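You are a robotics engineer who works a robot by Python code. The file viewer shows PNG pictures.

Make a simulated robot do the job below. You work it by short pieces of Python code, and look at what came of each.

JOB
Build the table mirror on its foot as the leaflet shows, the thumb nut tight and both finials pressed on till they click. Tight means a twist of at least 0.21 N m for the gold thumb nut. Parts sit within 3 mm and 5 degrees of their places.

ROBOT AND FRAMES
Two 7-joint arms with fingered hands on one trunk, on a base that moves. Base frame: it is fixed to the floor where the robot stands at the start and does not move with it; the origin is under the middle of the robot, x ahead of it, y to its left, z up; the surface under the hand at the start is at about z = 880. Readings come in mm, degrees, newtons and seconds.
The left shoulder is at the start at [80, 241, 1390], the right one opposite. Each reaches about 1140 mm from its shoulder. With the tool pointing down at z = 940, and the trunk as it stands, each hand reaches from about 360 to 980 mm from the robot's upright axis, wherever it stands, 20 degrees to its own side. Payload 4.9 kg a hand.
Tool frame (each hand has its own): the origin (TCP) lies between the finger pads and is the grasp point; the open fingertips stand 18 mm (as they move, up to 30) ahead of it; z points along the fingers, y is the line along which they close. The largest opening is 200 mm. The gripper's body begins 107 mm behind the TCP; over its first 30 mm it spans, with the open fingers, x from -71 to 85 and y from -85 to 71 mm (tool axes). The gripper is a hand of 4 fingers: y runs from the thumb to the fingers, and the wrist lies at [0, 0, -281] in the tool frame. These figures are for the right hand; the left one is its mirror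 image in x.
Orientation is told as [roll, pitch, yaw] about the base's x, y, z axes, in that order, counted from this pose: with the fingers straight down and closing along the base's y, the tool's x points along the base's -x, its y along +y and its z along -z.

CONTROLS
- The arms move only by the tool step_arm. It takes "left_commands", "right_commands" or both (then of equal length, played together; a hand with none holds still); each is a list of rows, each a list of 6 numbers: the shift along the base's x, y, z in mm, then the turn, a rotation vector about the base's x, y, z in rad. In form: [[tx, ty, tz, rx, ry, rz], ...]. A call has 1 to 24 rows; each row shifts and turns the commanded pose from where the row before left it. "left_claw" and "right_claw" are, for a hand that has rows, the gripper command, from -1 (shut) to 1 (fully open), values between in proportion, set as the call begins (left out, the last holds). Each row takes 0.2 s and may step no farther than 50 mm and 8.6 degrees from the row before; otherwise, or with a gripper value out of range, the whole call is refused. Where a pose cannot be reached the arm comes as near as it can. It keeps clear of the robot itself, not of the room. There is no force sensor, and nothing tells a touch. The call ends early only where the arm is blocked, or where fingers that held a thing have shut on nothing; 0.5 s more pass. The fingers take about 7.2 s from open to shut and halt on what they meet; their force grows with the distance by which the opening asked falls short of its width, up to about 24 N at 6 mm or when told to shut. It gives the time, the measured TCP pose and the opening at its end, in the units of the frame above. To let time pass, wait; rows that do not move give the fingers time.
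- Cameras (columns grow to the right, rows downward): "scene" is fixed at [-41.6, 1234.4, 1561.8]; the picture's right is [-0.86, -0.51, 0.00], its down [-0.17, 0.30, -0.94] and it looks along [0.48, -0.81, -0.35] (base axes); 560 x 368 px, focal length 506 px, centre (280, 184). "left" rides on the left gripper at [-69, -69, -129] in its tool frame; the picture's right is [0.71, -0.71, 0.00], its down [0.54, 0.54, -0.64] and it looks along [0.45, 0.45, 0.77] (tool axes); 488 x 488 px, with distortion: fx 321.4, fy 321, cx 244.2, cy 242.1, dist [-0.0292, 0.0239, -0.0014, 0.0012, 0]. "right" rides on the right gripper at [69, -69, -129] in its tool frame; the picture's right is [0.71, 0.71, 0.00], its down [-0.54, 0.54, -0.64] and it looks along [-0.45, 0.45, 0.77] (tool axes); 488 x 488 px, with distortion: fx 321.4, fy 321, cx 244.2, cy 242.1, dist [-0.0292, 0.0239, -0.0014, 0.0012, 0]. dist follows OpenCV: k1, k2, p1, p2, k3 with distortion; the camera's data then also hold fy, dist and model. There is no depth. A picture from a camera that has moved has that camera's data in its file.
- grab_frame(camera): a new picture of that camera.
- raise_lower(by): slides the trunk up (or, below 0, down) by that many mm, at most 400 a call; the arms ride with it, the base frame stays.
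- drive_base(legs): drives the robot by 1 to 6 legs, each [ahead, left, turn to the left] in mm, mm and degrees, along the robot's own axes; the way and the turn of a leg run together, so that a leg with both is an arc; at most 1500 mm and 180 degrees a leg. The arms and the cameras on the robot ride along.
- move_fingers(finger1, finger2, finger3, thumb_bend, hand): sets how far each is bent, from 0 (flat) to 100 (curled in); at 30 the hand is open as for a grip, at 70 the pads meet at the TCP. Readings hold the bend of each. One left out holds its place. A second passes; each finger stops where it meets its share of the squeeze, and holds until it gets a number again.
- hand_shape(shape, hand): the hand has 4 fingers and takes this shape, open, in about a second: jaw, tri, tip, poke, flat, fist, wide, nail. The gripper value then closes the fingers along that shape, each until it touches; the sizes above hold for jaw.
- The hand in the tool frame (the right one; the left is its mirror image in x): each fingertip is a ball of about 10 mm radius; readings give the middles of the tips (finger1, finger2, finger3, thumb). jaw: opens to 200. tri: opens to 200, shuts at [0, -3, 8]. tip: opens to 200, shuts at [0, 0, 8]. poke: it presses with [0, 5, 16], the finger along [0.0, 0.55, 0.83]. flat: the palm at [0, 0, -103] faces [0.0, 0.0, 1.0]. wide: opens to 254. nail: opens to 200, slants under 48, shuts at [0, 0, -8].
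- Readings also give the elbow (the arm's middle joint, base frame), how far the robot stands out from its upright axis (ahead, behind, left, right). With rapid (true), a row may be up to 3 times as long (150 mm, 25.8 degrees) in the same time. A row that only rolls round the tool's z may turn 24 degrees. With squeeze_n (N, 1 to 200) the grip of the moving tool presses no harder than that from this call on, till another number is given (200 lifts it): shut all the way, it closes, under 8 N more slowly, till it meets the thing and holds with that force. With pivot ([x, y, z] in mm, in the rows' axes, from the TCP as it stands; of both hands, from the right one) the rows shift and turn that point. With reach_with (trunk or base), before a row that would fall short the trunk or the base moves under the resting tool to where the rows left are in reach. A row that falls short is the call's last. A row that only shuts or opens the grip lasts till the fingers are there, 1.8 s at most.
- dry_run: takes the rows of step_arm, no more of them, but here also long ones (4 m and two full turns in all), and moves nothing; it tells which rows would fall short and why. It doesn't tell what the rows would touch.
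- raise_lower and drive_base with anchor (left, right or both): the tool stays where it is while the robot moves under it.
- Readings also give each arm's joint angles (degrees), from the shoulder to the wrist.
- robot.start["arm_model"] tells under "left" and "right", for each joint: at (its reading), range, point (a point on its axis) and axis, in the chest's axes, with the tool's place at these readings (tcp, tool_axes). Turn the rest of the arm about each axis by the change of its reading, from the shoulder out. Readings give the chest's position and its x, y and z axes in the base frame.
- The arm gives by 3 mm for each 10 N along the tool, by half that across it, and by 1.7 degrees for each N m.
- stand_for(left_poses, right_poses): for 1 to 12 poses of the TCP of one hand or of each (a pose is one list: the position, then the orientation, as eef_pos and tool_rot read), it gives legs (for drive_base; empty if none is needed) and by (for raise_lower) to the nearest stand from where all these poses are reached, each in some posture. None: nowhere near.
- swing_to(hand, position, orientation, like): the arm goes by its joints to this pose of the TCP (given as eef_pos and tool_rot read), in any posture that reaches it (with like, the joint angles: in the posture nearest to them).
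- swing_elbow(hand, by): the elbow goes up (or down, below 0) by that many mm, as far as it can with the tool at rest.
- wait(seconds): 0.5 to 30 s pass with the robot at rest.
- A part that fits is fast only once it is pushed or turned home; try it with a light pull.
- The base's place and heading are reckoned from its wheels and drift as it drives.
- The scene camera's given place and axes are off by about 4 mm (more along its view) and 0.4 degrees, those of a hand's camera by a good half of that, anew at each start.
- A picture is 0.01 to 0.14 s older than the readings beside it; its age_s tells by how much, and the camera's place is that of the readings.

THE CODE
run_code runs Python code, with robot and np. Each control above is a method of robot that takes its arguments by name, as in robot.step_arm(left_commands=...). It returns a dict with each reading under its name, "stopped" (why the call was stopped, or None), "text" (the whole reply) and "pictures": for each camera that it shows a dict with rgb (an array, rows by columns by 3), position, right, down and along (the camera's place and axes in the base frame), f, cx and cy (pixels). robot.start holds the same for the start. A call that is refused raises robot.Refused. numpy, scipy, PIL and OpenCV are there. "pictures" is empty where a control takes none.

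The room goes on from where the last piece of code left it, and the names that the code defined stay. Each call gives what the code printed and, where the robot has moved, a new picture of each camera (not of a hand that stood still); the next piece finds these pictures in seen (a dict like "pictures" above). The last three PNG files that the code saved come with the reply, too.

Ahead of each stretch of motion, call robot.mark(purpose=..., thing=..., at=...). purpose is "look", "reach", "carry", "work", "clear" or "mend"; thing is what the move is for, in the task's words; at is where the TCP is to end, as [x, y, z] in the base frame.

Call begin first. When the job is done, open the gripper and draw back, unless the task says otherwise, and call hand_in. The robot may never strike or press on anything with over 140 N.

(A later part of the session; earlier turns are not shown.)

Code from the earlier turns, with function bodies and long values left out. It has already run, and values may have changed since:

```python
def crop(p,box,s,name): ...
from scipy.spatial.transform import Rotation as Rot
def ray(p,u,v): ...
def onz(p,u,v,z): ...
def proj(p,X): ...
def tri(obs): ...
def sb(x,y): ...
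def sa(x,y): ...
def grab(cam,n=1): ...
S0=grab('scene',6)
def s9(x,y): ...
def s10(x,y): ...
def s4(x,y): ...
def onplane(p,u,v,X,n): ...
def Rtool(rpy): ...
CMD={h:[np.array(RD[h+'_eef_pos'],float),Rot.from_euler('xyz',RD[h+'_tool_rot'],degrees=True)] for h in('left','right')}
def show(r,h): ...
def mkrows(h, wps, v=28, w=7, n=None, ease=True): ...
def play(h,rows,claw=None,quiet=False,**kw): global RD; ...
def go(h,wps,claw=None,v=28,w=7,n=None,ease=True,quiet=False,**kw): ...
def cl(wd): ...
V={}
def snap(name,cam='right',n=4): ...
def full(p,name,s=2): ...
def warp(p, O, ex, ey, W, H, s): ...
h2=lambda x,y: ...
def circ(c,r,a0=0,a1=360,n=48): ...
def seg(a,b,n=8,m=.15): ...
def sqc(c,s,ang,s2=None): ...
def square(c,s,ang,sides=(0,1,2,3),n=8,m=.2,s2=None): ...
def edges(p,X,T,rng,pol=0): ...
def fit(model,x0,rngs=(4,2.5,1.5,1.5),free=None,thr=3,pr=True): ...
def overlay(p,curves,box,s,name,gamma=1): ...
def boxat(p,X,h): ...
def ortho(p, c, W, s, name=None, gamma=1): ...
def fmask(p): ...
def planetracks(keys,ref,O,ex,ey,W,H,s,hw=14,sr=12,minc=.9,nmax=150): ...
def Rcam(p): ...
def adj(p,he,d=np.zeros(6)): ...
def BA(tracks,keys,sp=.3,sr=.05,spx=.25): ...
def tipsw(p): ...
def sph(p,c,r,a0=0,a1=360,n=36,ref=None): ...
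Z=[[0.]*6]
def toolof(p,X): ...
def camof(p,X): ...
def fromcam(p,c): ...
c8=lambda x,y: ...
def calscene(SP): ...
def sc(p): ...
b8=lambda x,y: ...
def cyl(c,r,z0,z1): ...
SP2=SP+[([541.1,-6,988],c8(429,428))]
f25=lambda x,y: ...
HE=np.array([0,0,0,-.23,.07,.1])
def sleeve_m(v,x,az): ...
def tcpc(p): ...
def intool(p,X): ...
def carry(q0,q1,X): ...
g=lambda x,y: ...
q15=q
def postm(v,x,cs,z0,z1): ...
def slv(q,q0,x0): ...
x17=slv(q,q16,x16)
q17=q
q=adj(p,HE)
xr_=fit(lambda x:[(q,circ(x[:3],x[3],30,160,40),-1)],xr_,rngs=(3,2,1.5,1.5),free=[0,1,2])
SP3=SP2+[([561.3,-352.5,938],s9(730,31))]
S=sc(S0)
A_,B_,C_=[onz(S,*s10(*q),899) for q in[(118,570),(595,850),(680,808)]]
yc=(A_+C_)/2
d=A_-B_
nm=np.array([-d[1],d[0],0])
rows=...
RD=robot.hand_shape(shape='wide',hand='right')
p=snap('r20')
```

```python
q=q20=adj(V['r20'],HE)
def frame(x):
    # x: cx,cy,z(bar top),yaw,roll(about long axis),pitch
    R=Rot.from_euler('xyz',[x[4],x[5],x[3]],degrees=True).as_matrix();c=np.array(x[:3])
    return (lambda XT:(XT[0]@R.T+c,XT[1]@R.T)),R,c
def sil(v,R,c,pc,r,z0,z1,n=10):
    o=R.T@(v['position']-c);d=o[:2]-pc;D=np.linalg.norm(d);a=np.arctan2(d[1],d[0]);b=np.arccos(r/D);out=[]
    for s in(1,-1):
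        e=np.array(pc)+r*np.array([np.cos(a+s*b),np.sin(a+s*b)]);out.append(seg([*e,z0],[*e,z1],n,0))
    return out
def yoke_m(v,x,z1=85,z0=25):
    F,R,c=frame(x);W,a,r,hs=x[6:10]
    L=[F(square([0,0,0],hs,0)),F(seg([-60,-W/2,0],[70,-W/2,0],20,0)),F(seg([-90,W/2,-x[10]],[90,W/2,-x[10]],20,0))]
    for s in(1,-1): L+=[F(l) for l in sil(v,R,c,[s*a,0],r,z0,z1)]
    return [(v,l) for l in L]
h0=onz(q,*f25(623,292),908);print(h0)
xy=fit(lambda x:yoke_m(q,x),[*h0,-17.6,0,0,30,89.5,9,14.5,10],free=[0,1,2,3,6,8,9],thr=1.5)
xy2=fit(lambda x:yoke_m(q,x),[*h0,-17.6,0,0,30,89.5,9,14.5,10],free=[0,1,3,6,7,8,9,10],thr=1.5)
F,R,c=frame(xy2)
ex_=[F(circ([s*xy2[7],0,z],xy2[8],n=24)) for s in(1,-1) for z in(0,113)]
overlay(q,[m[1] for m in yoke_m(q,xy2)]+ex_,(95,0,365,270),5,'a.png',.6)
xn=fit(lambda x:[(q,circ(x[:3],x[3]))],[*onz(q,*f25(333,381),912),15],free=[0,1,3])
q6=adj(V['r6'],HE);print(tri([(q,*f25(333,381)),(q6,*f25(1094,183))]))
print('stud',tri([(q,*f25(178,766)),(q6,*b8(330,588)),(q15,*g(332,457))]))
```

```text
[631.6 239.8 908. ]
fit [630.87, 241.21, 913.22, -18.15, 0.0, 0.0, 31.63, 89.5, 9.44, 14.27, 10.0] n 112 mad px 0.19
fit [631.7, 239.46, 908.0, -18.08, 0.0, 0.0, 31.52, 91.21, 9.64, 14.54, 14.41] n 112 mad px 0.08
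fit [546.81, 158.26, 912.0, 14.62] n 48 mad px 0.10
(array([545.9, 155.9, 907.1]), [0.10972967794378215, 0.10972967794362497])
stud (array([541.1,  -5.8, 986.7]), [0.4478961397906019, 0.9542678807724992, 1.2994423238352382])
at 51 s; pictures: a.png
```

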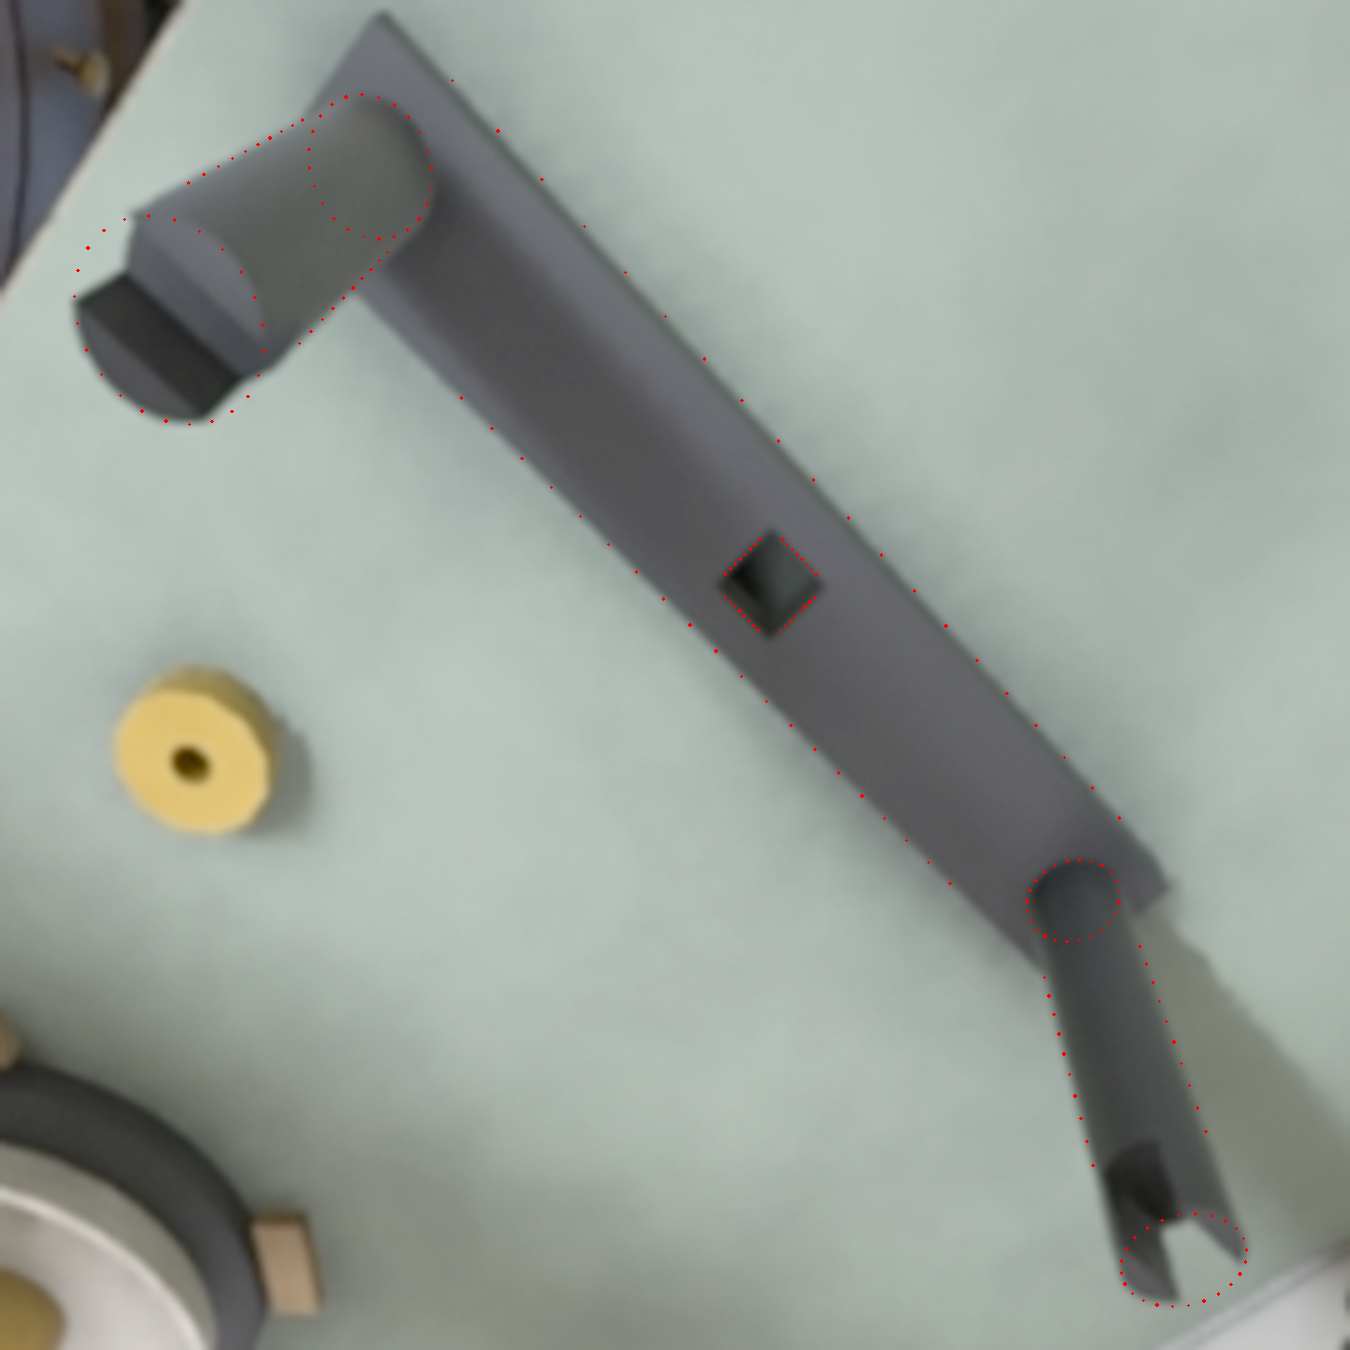

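```python
OFF=np.array([.9,-1.2,0])
def aim(q,X,yaw):
    t=np.array(X,float)-Rtool([0,0,yaw])@OFF;return q['cmd'][0]+t-tcpc(q)
t=aim(q,xy2[:3],-108.1);print(t,tcpc(q))
go('right',[([t[0],t[1],1060],-108.1),([t[0],t[1],1015.5],-108.1)],claw=.72,v=12)
p=snap('r21');q=q21=adj(p,HE)
xy3=fit(lambda x:yoke_m(q,x,80)+yoke_m(q20,x),xy2,free=[0,1,2,3,6,7,8,9,10],thr=1.5)
xy4=fit(lambda x:yoke_m(q,x,80),xy3,free=[0,1,2,3],thr=1.5)
print(intool(q,xy4[:3]),tcpc(q))
overlay(q,[m[1] for m in yoke_m(q,xy4)]+[sph(q,c,10) for c in q['tips']@Rtool(q['rpy']).T+tcpc(q)+Rtool(q['rpy'])@OFF],(0,0,488,488),2.5,'a.png',.7)
```

```text
[634.9 236.3 908.6] [ 626.7  239.9 1077.4]
t 53.2 stop None pos [634.0, 236.8, 1015.0] rot [-0.4, -0.2, -108.0] cmd [ 634.9  236.3 1015.5] [   0.     0.  -108.1] w 215.9
   tips [[117.3, -0.2, 2.7], [-0.4, 117.9, 2.5], [-118.4, 0.4, 3.0], [-0.6, -119.2, 3.2]] bend [25.0, 25.0, 25.0, 24.0] q [-4.6, 78.3, -85.8, 75.5, 77.6, -91.0, 97.5] elb [513.0, -164.2, 1302.4]
fit [625.97, 247.07, 931.14, -18.1, 0.0, 0.0, 28.96, 82.5, 8.86, 13.17, 11.72] n 197 mad px 0.21
fit [625.89, 247.1, 931.1, -18.21, 0.0, 0.0, 28.96, 82.5, 8.86, 13.17, 11.72] n 112 mad px 0.19
[ 7.9 -7.7 84.1] [ 631.4  237.3 1015.1]
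at 53 s; pictures: scene, right, a.png
```

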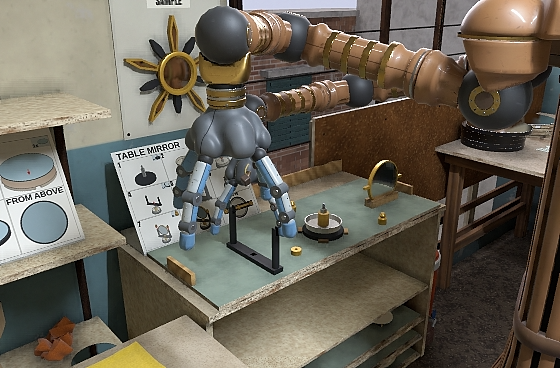

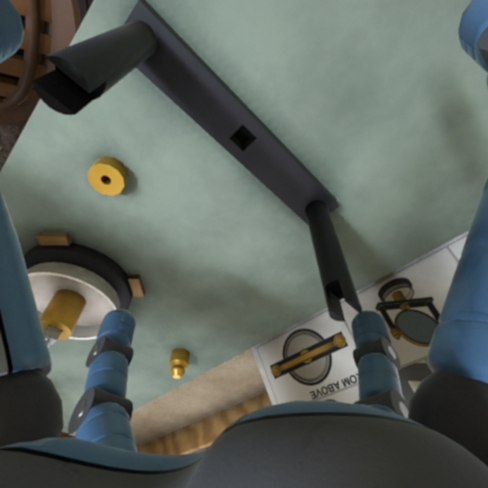

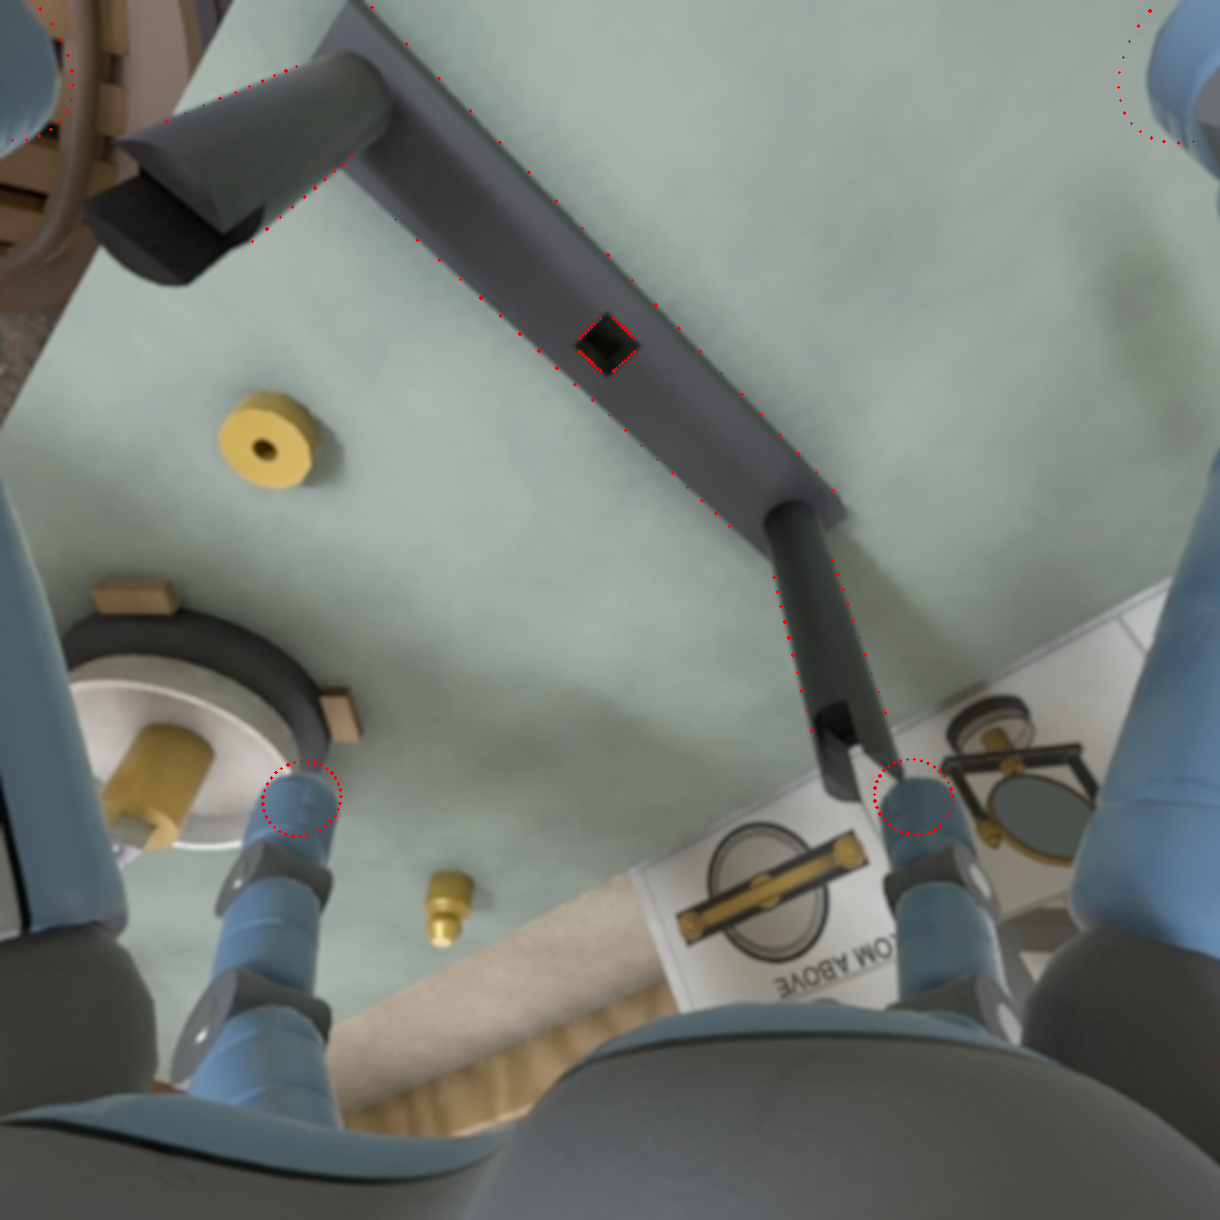

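```python
x0=xy2.copy();x0[:3]=onz(q,*f25(607,345),908)
xy4=fit(lambda x:yoke_m(q,x,80),x0,free=[0,1,2,3],thr=1.5)
print(intool(q,xy4[:3]),tcpc(q))
xy5=fit(lambda x:yoke_m(q,x,80),xy4,free=[0,1,2,3,4,5,6,8,9,10],thr=1.5)
F,R,c=frame(xy5)
print([intool(q,R@[s*91.2,0,100]+c) for s in(1,-1)])
ex_=[F(circ([s*xy2[7],0,z],xy5[8],n=24)) for s in(1,-1) for z in(93,113)]
overlay(q,[m[1] for m in yoke_m(q,xy5)]+ex_,(0,0,400,360),3.6,'a.png',.6)
```

```text
fit [629.88, 238.81, 908.84, -18.22, 0.0, 0.0, 31.52, 91.21, 9.64, 14.54, 14.41] n 112 mad px 0.12
[  1.3  -1.2 106.3] [ 631.4  237.3 1015.1]
fit [630.0, 238.74, 908.5, -18.1, 0.12, -0.26, 31.71, 91.21, 9.78, 14.46, 13.31] n 112 mad px 0.08
[array([ 0.6, 89. ,  5.6]), array([  0.9, -93.4,   7.7])]
at 53 s; pictures: a.png
```

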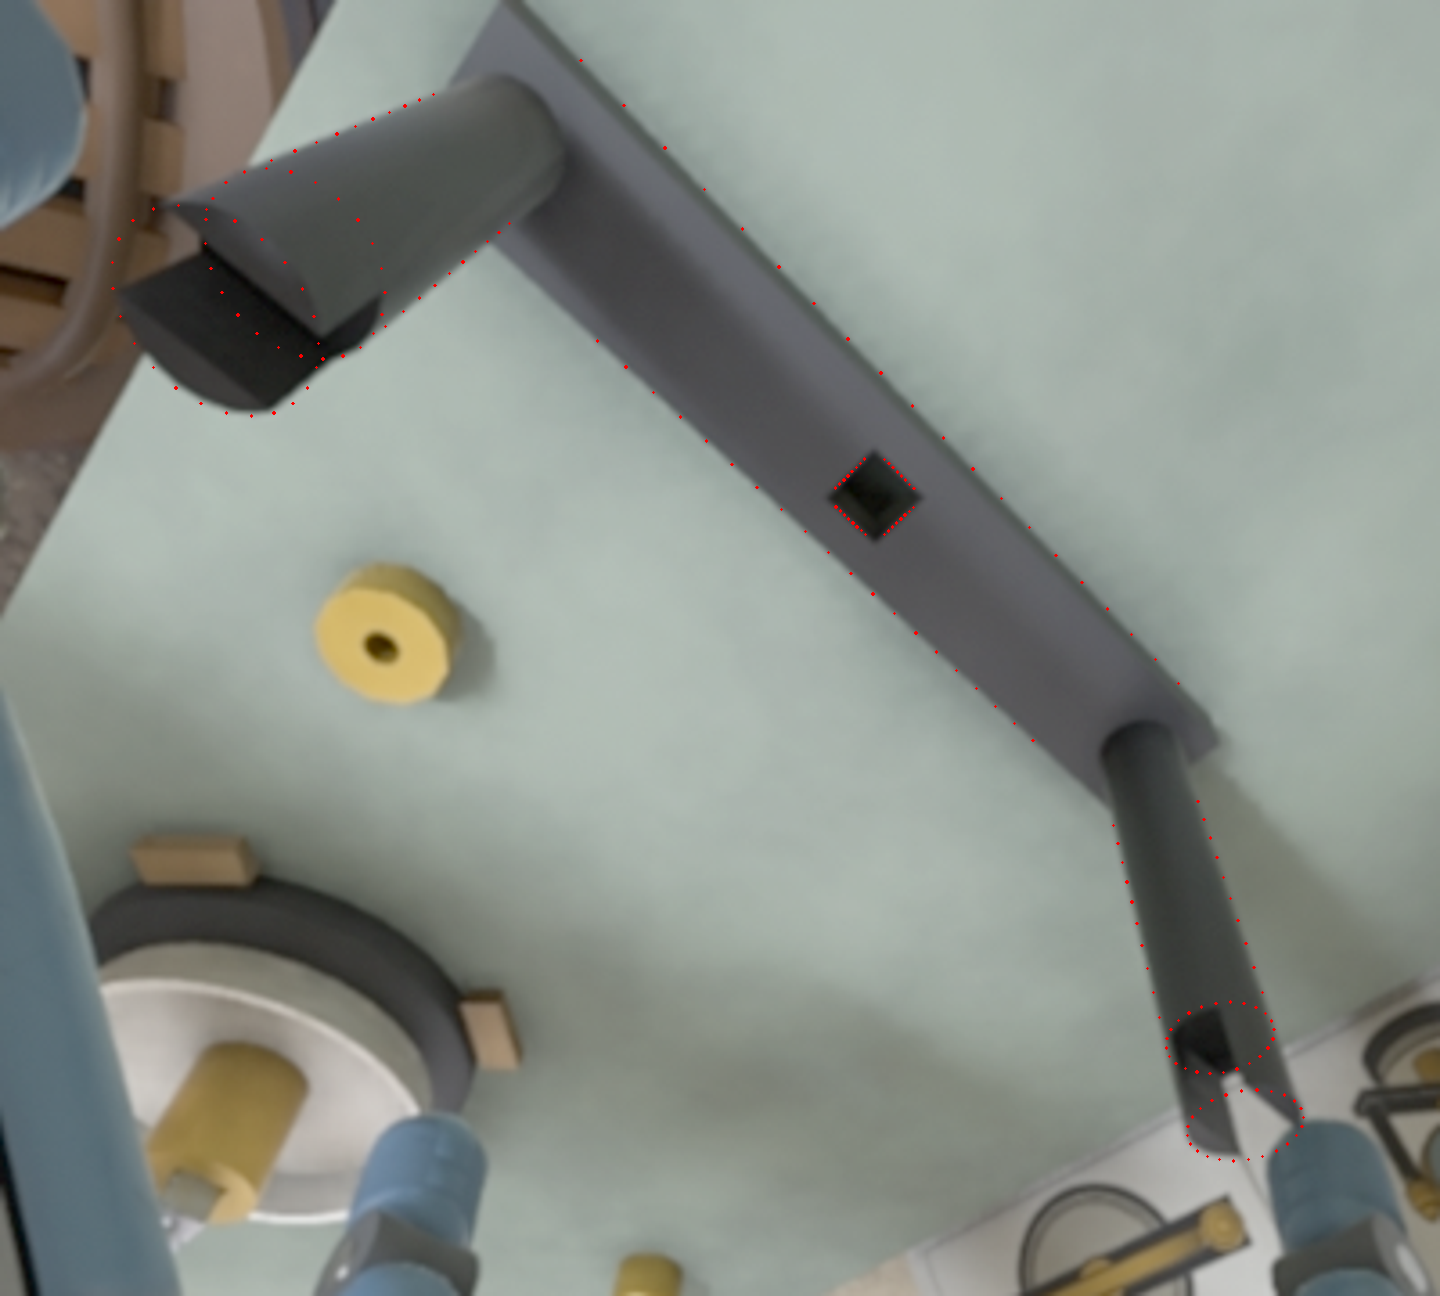

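```python
t=CMD['right'][0].copy()
go('right',[([t[0],t[1],1013],-108.1)],claw=.47,n=2,squeeze_n=22,quiet=True)
play('right',Z*3)
p=snap('r22');q=q22=adj(p,HE)
xy6=fit(lambda x:yoke_m(q,x,75),xy5,free=[0,1,2,3,4,5],thr=1.5);print(intool(q,xy6[:3]))
overlay(q,[m[1] for m in yoke_m(q,xy6)],(0,0,488,488),2.5,'a.png',.7)
```

```text
t 55.2 stop None pos [633.7, 235.6, 1014.2] rot [-0.3, -0.2, -108.0] cmd [ 634.9  236.3 1013. ] [   0.     0.  -108.1] w 183.3
   tips [[93.3, 0.2, 10.1], [0.0, 102.9, 8.0], [-92.8, 0.6, 10.2], [0.1, -110.2, 7.9]] bend [37.0, 33.0, 36.0, 32.0] q [-4.7, 78.1, -85.8, 75.4, 77.4, -91.0, 97.5] elb [513.0, -164.1, 1301.0]
fit [629.75, 238.62, 908.21, -18.2, 0.2, -0.27, 31.71, 91.21, 9.78, 14.46, 13.31] n 112 mad px 0.09
[  1.4  -2.7 104.9]
at 55 s; pictures: scene, right, a.png
```

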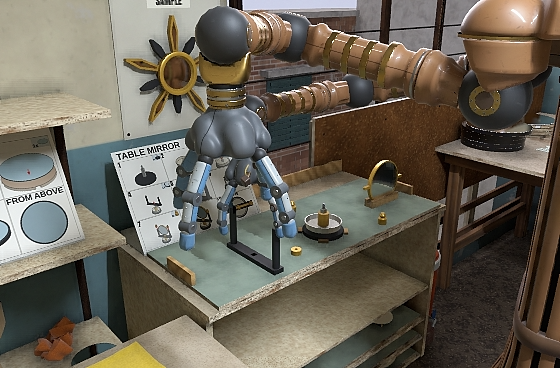

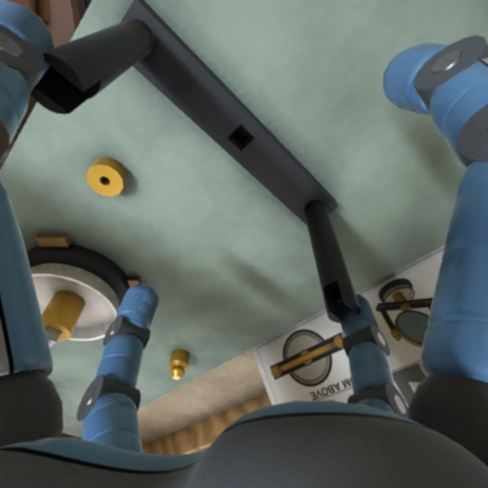

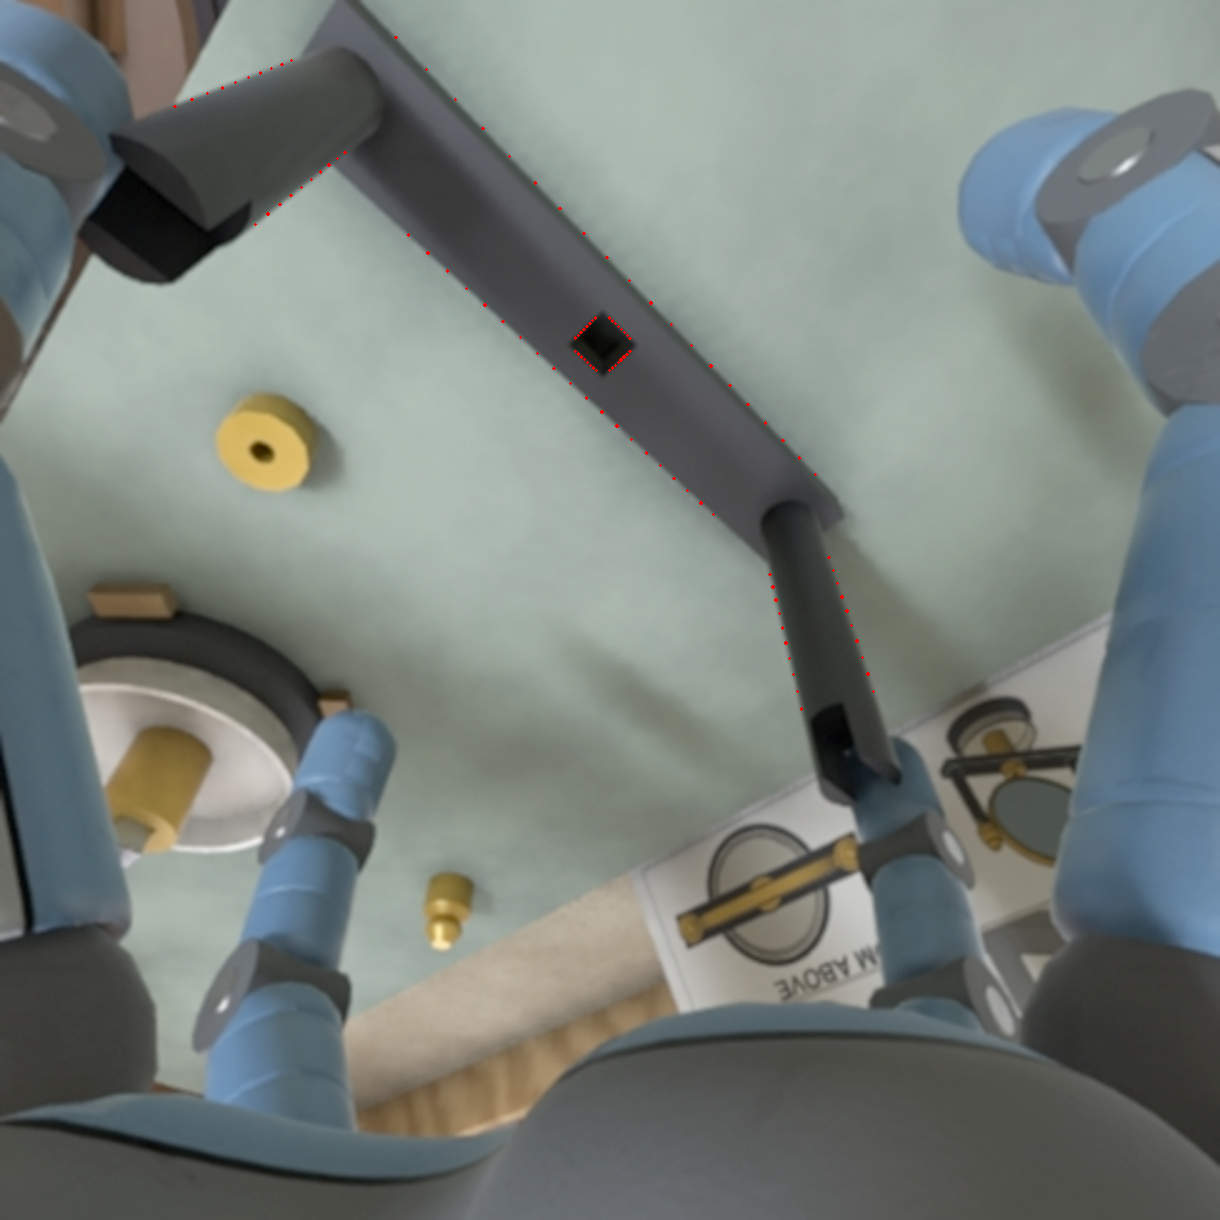

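```python
robot.mark(purpose='carry',thing='yoke',at=[544,-7,1076])
go('right',[([t[0],t[1],1025],-108.1),([t[0]-3,t[1]-8,1055],-106)],v=9)
p=snap('r23');q=q23=adj(p,HE)
def ycarry(q0,q1,x):
    F,R,c=frame(x);M=Rcam(q1)@Rcam(q0).T;e=Rot.from_matrix(M@R).as_euler('xyz',degrees=True);y=x.copy();y[:3]=carry(q0,q1,c);y[3:6]=e[2],e[0],e[1];return y
xy7=fit(lambda x:yoke_m(q,x,75),ycarry(q22,q,xy6),free=[0,1,2,3,4,5],thr=1.5);print(intool(q,xy7[:3]))
overlay(q,[m[1] for m in yoke_m(q,xy7)],(0,0,488,488),2.5,'a.png',.7)
```

```text
t 56.9 stop None pos [631.0, 227.5, 1055.1] rot [-0.3, -0.2, -105.9] cmd [ 631.9  228.3 1055. ] [   0.    0. -106.] w 185.0
   tips [[103.1, 0.3, 7.5], [-0.5, 102.0, 8.3], [-101.6, 0.4, 7.6], [0.5, -102.9, 7.9]] bend [33.0, 33.0, 33.0, 33.0] q [-3.3, 80.0, -83.5, 78.3, 78.9, -94.2, 96.5] elb [517.6, -177.0, 1313.9]
fit [627.8, 228.87, 933.43, -14.64, -0.27, -1.59, 31.71, 91.21, 9.78, 14.46, 13.31] n 61 mad px 0.22
[  0.7  -2.3 121. ]
at 57 s; pictures: scene, right, a.png
```

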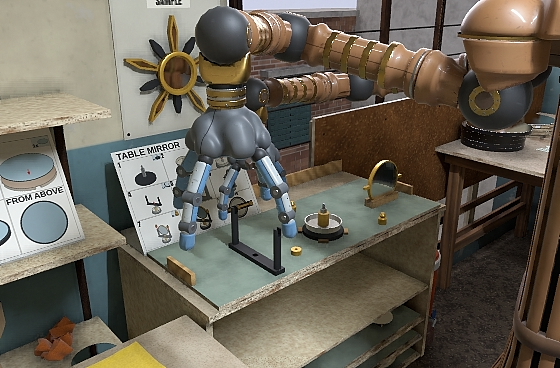

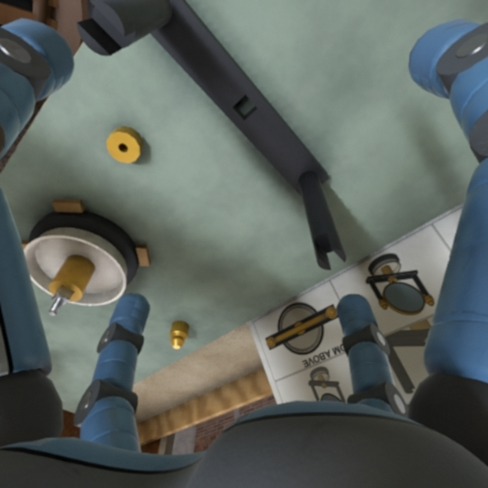

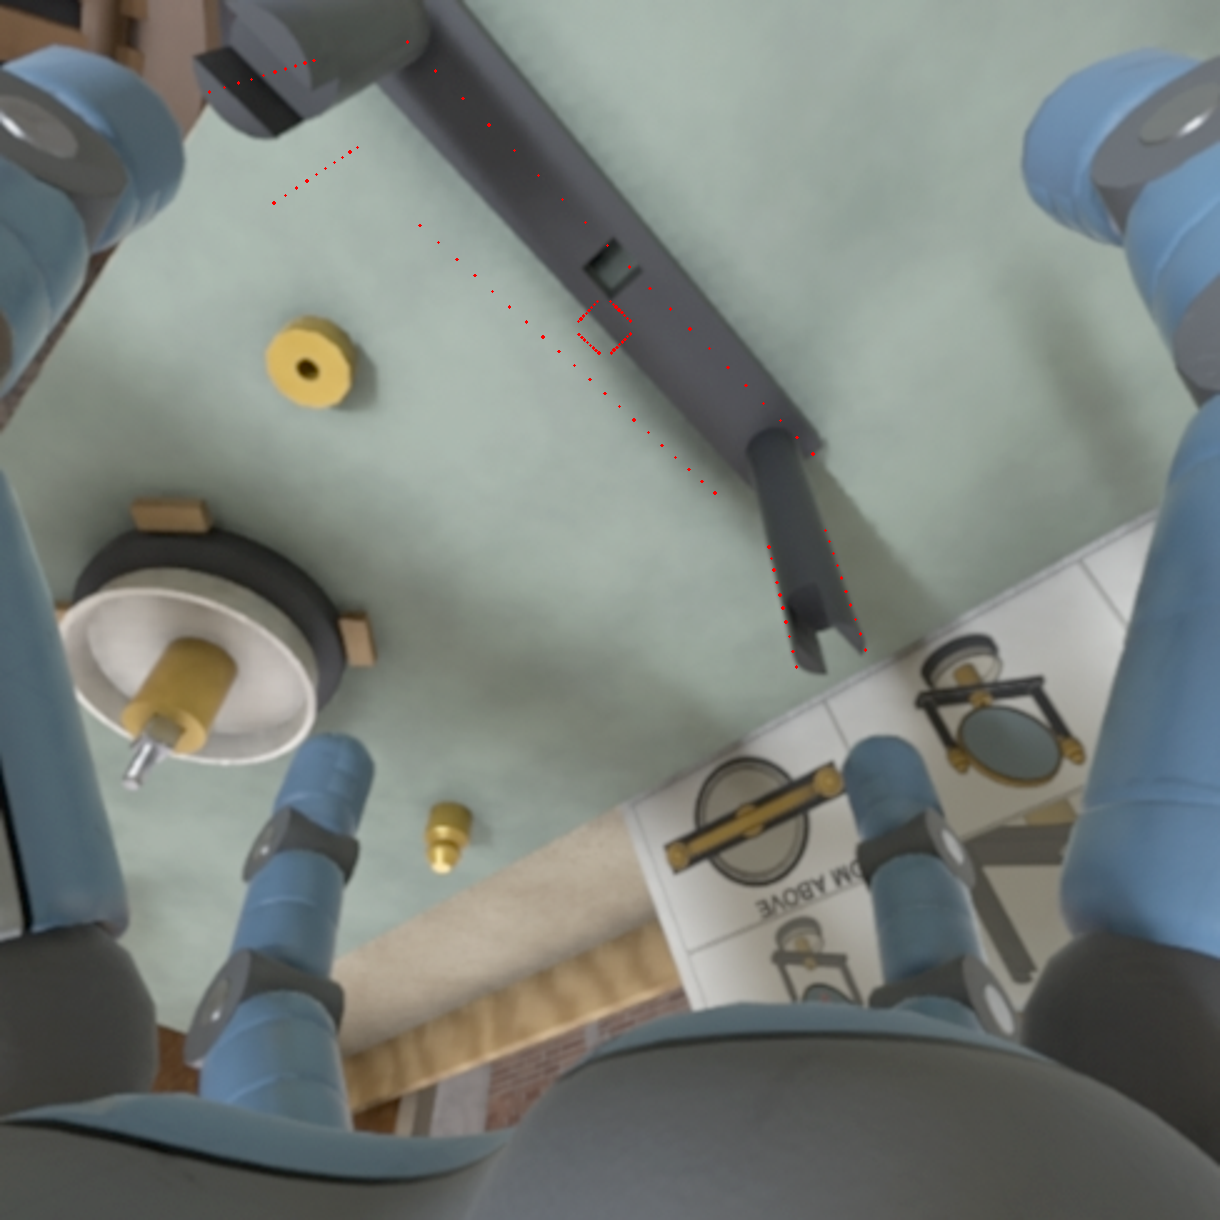

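```python
x0=xy5.copy();x0[:3]=onz(q,*f25(612,268),908.3);e=onz(q,*f25(772,450),908.3);x0[3]=np.degrees(np.arctan2(e[1]-x0[1],e[0]-x0[0]));x0[4:6]=0;print(x0)
xy7=fit(lambda x:yoke_m(q,x,85,60),x0,free=[0,1,2,3],thr=1.5)
overlay(q,[m[1] for m in yoke_m(q,xy7)],(0,0,488,488),2.5,'a.png',.7)
# bar thickness from the low view on the way to the dish
F,R,c=frame(xy5);q2=adj(V['r2'],HE)
def barbox(L,W,T): return [F(square([0,0,z],L,0,s2=W,n=30,m=0)) for z in(0,-T)]
overlay(q2,barbox(208,32,11),(365,65,465,215),7,'b.png',.55)
overlay(sc(S0),[],(220,235,290,280),18,'c.png',.55)
```

```text
[624.6 239.2 908.3 -18.6   0.    0.   31.7  91.2   9.8  14.5  13.3]
fit [625.0, 238.75, 908.43, -18.79, 0.0, 0.0, 31.71, 91.21, 9.78, 14.46, 13.31] n 101 mad px 0.11
at 57 s; pictures: a.png, b.png, c.png
```

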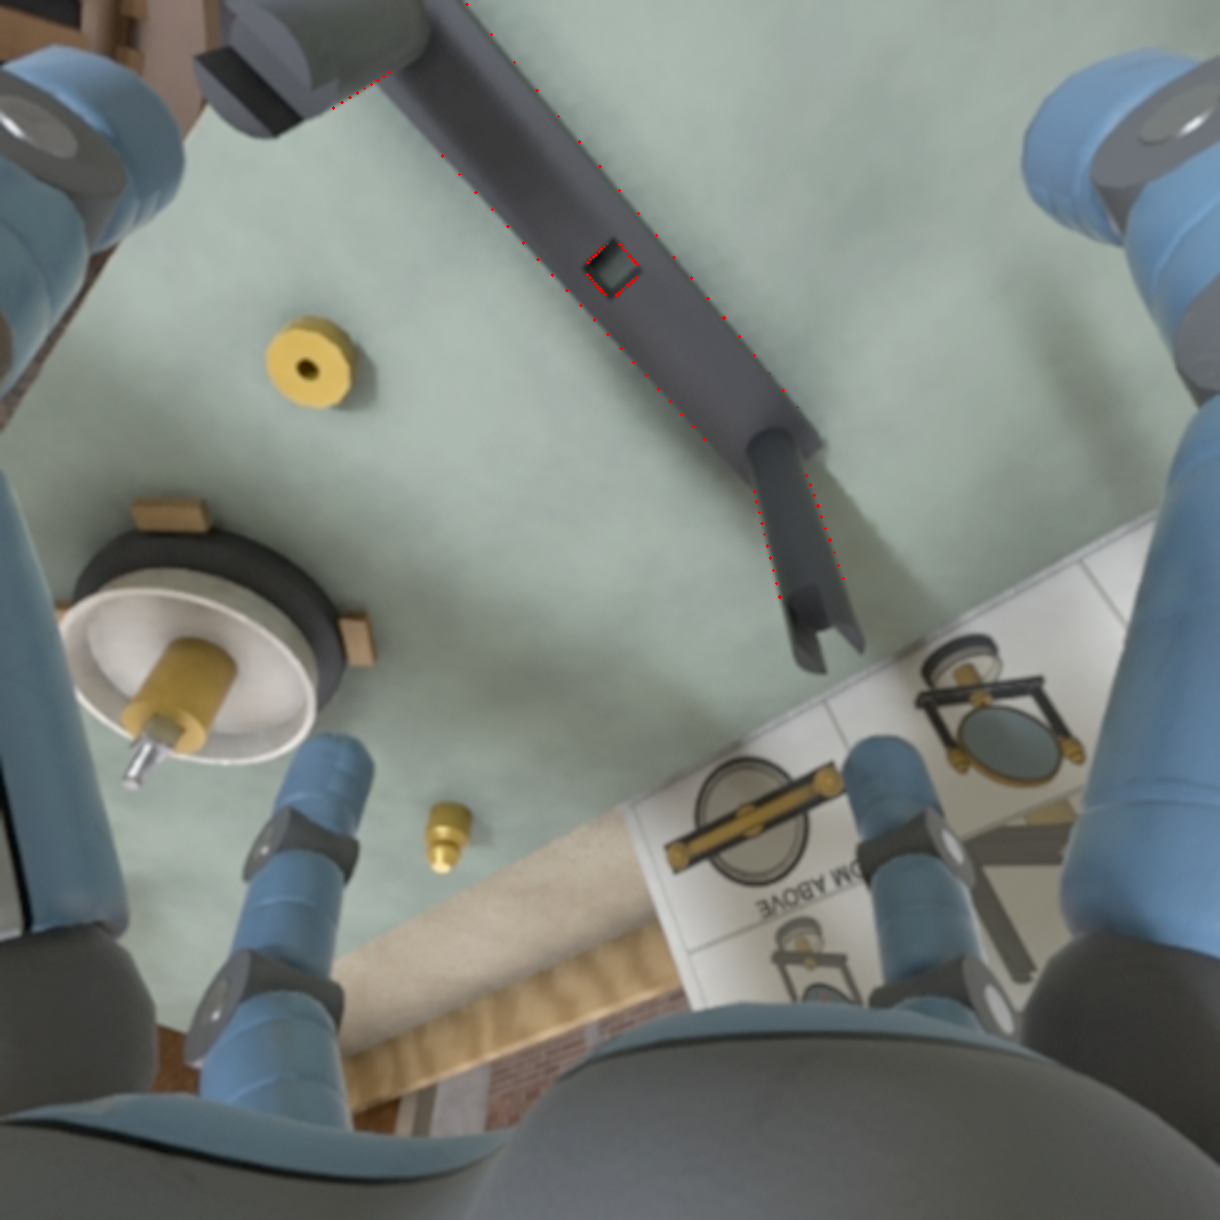

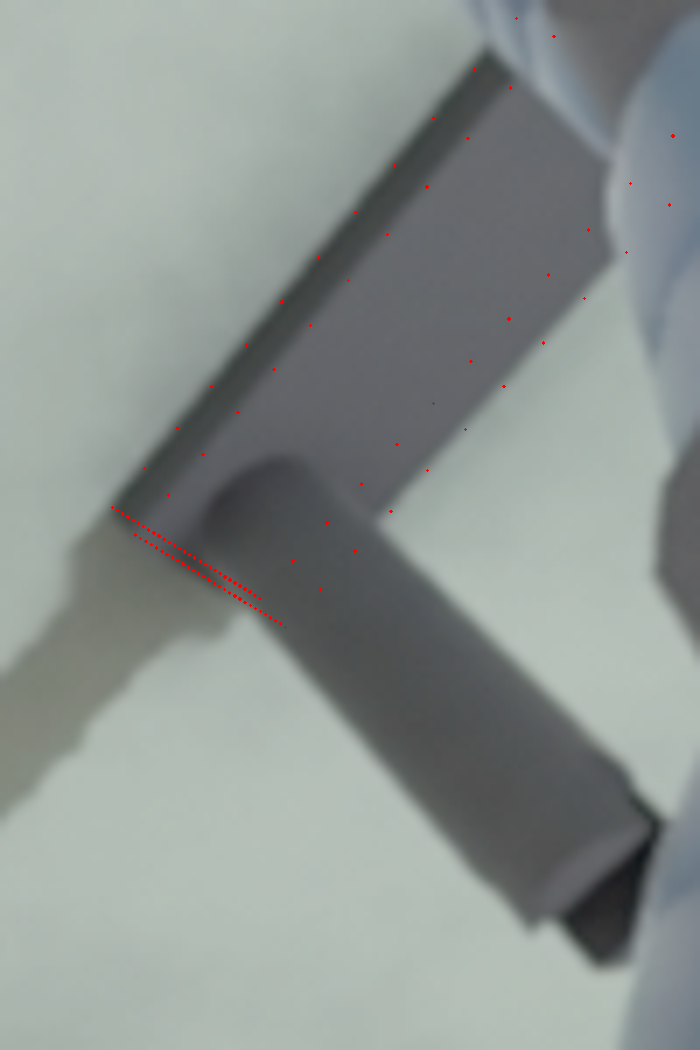

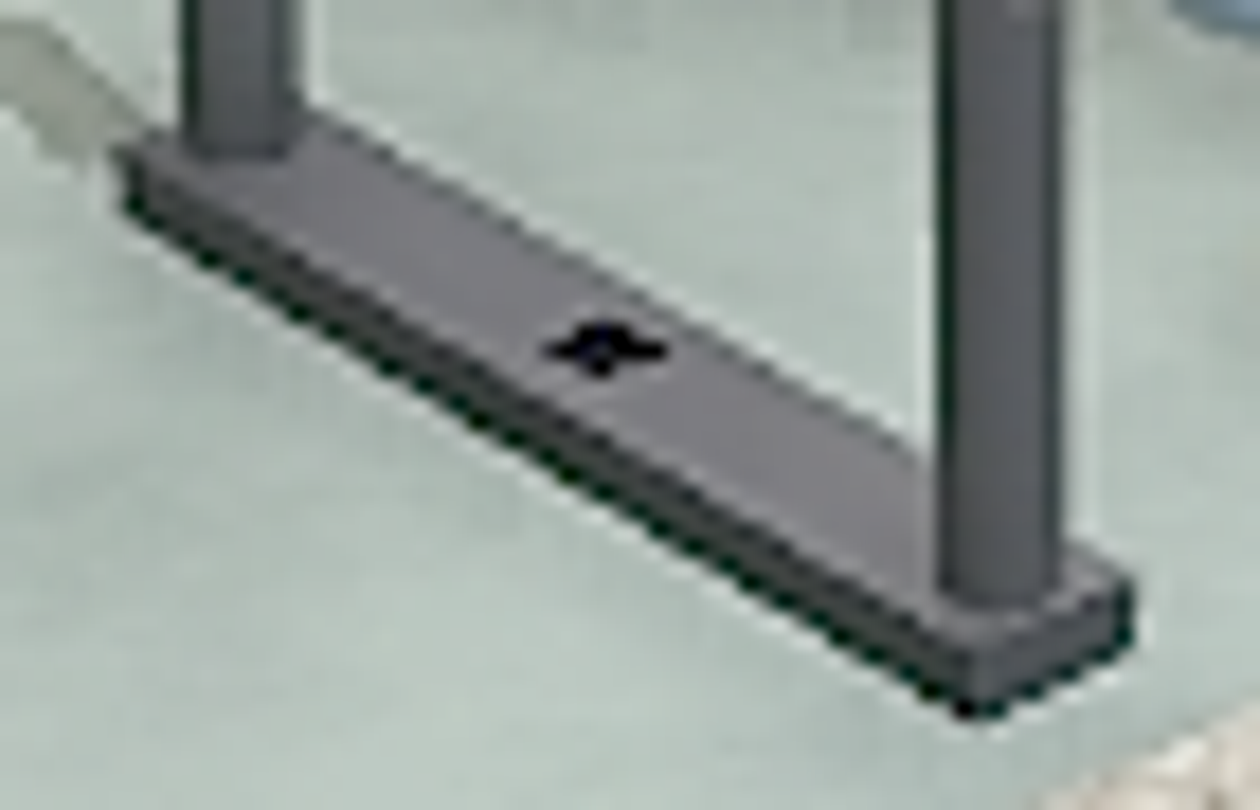

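```python
robot.mark(purpose='mend',thing='yoke',at=[626,238,1011])
RD=robot.hand_shape(shape='tip',hand='right');show(RD,'right')
t=aim(q,xy7[:3],-108.8);print(t,tcpc(q))
go('right',[([t[0],t[1],1043],-108.8)],v=8)
p=snap('r24');q=q24=adj(p,HE)
xy8=fit(lambda x:yoke_m(q,x,85,40),xy7,free=[0,1,2,3],thr=1.5);print(intool(q,xy8[:3]))
def tipc(q): return [sph(q,c,10) for c in q['tips']@Rtool(q['rpy']).T+tcpc(q)+Rtool(q['rpy'])@OFF]
overlay(q,[m[1] for m in yoke_m(q,xy8)]+tipc(q),(0,0,488,488),2.5,'a.png',.7)
snap('s24','scene',2);crop(V['s24'],(180,130,330,290),7,'b.png')
```

```text
t 57.8 stop None pos [631.0, 227.4, 1054.9] rot [-0.3, -0.2, -105.9] cmd [ 631.9  228.3 1055. ] [   0.    0. -106.] w 199.6
   tips [[144.6, -0.1, -12.1], [0.1, 109.9, 8.0], [-144.2, -0.2, -11.8], [-0.4, -109.8, 7.8]] bend [0.0, 30.0, 0.0, 30.0] q [-3.3, 80.0, -83.5, 78.3, 78.9, -94.3, 96.5] elb [517.6, -177.0, 1313.9]
[627.2 238.  909. ] [ 630.5  227.8 1054.4]
t 59.1 stop None pos [625.8, 238.4, 1044.4] rot [-0.1, -0.4, -108.9] cmd [ 627.2  238.  1043. ] [   0.     0.  -108.8] w 199.2
   tips [[145.9, 0.3, -12.9], [0.1, 109.9, 8.0], [-145.8, -0.3, -13.4], [-0.4, -109.8, 7.8]] bend [0.0, 30.0, 0.0, 30.0] q [-4.6, 79.9, -84.4, 77.3, 78.8, -93.3, 99.9] elb [516.2, -165.1, 1313.9]
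fit [624.65, 238.93, 910.12, -19.04, 0.0, 0.0, 31.71, 91.21, 9.78, 14.46, 13.31] n 112 mad px 0.12
[  1.5  -0.4 135.5]
at 59 s; pictures: scene, right, a.png, b.png
```

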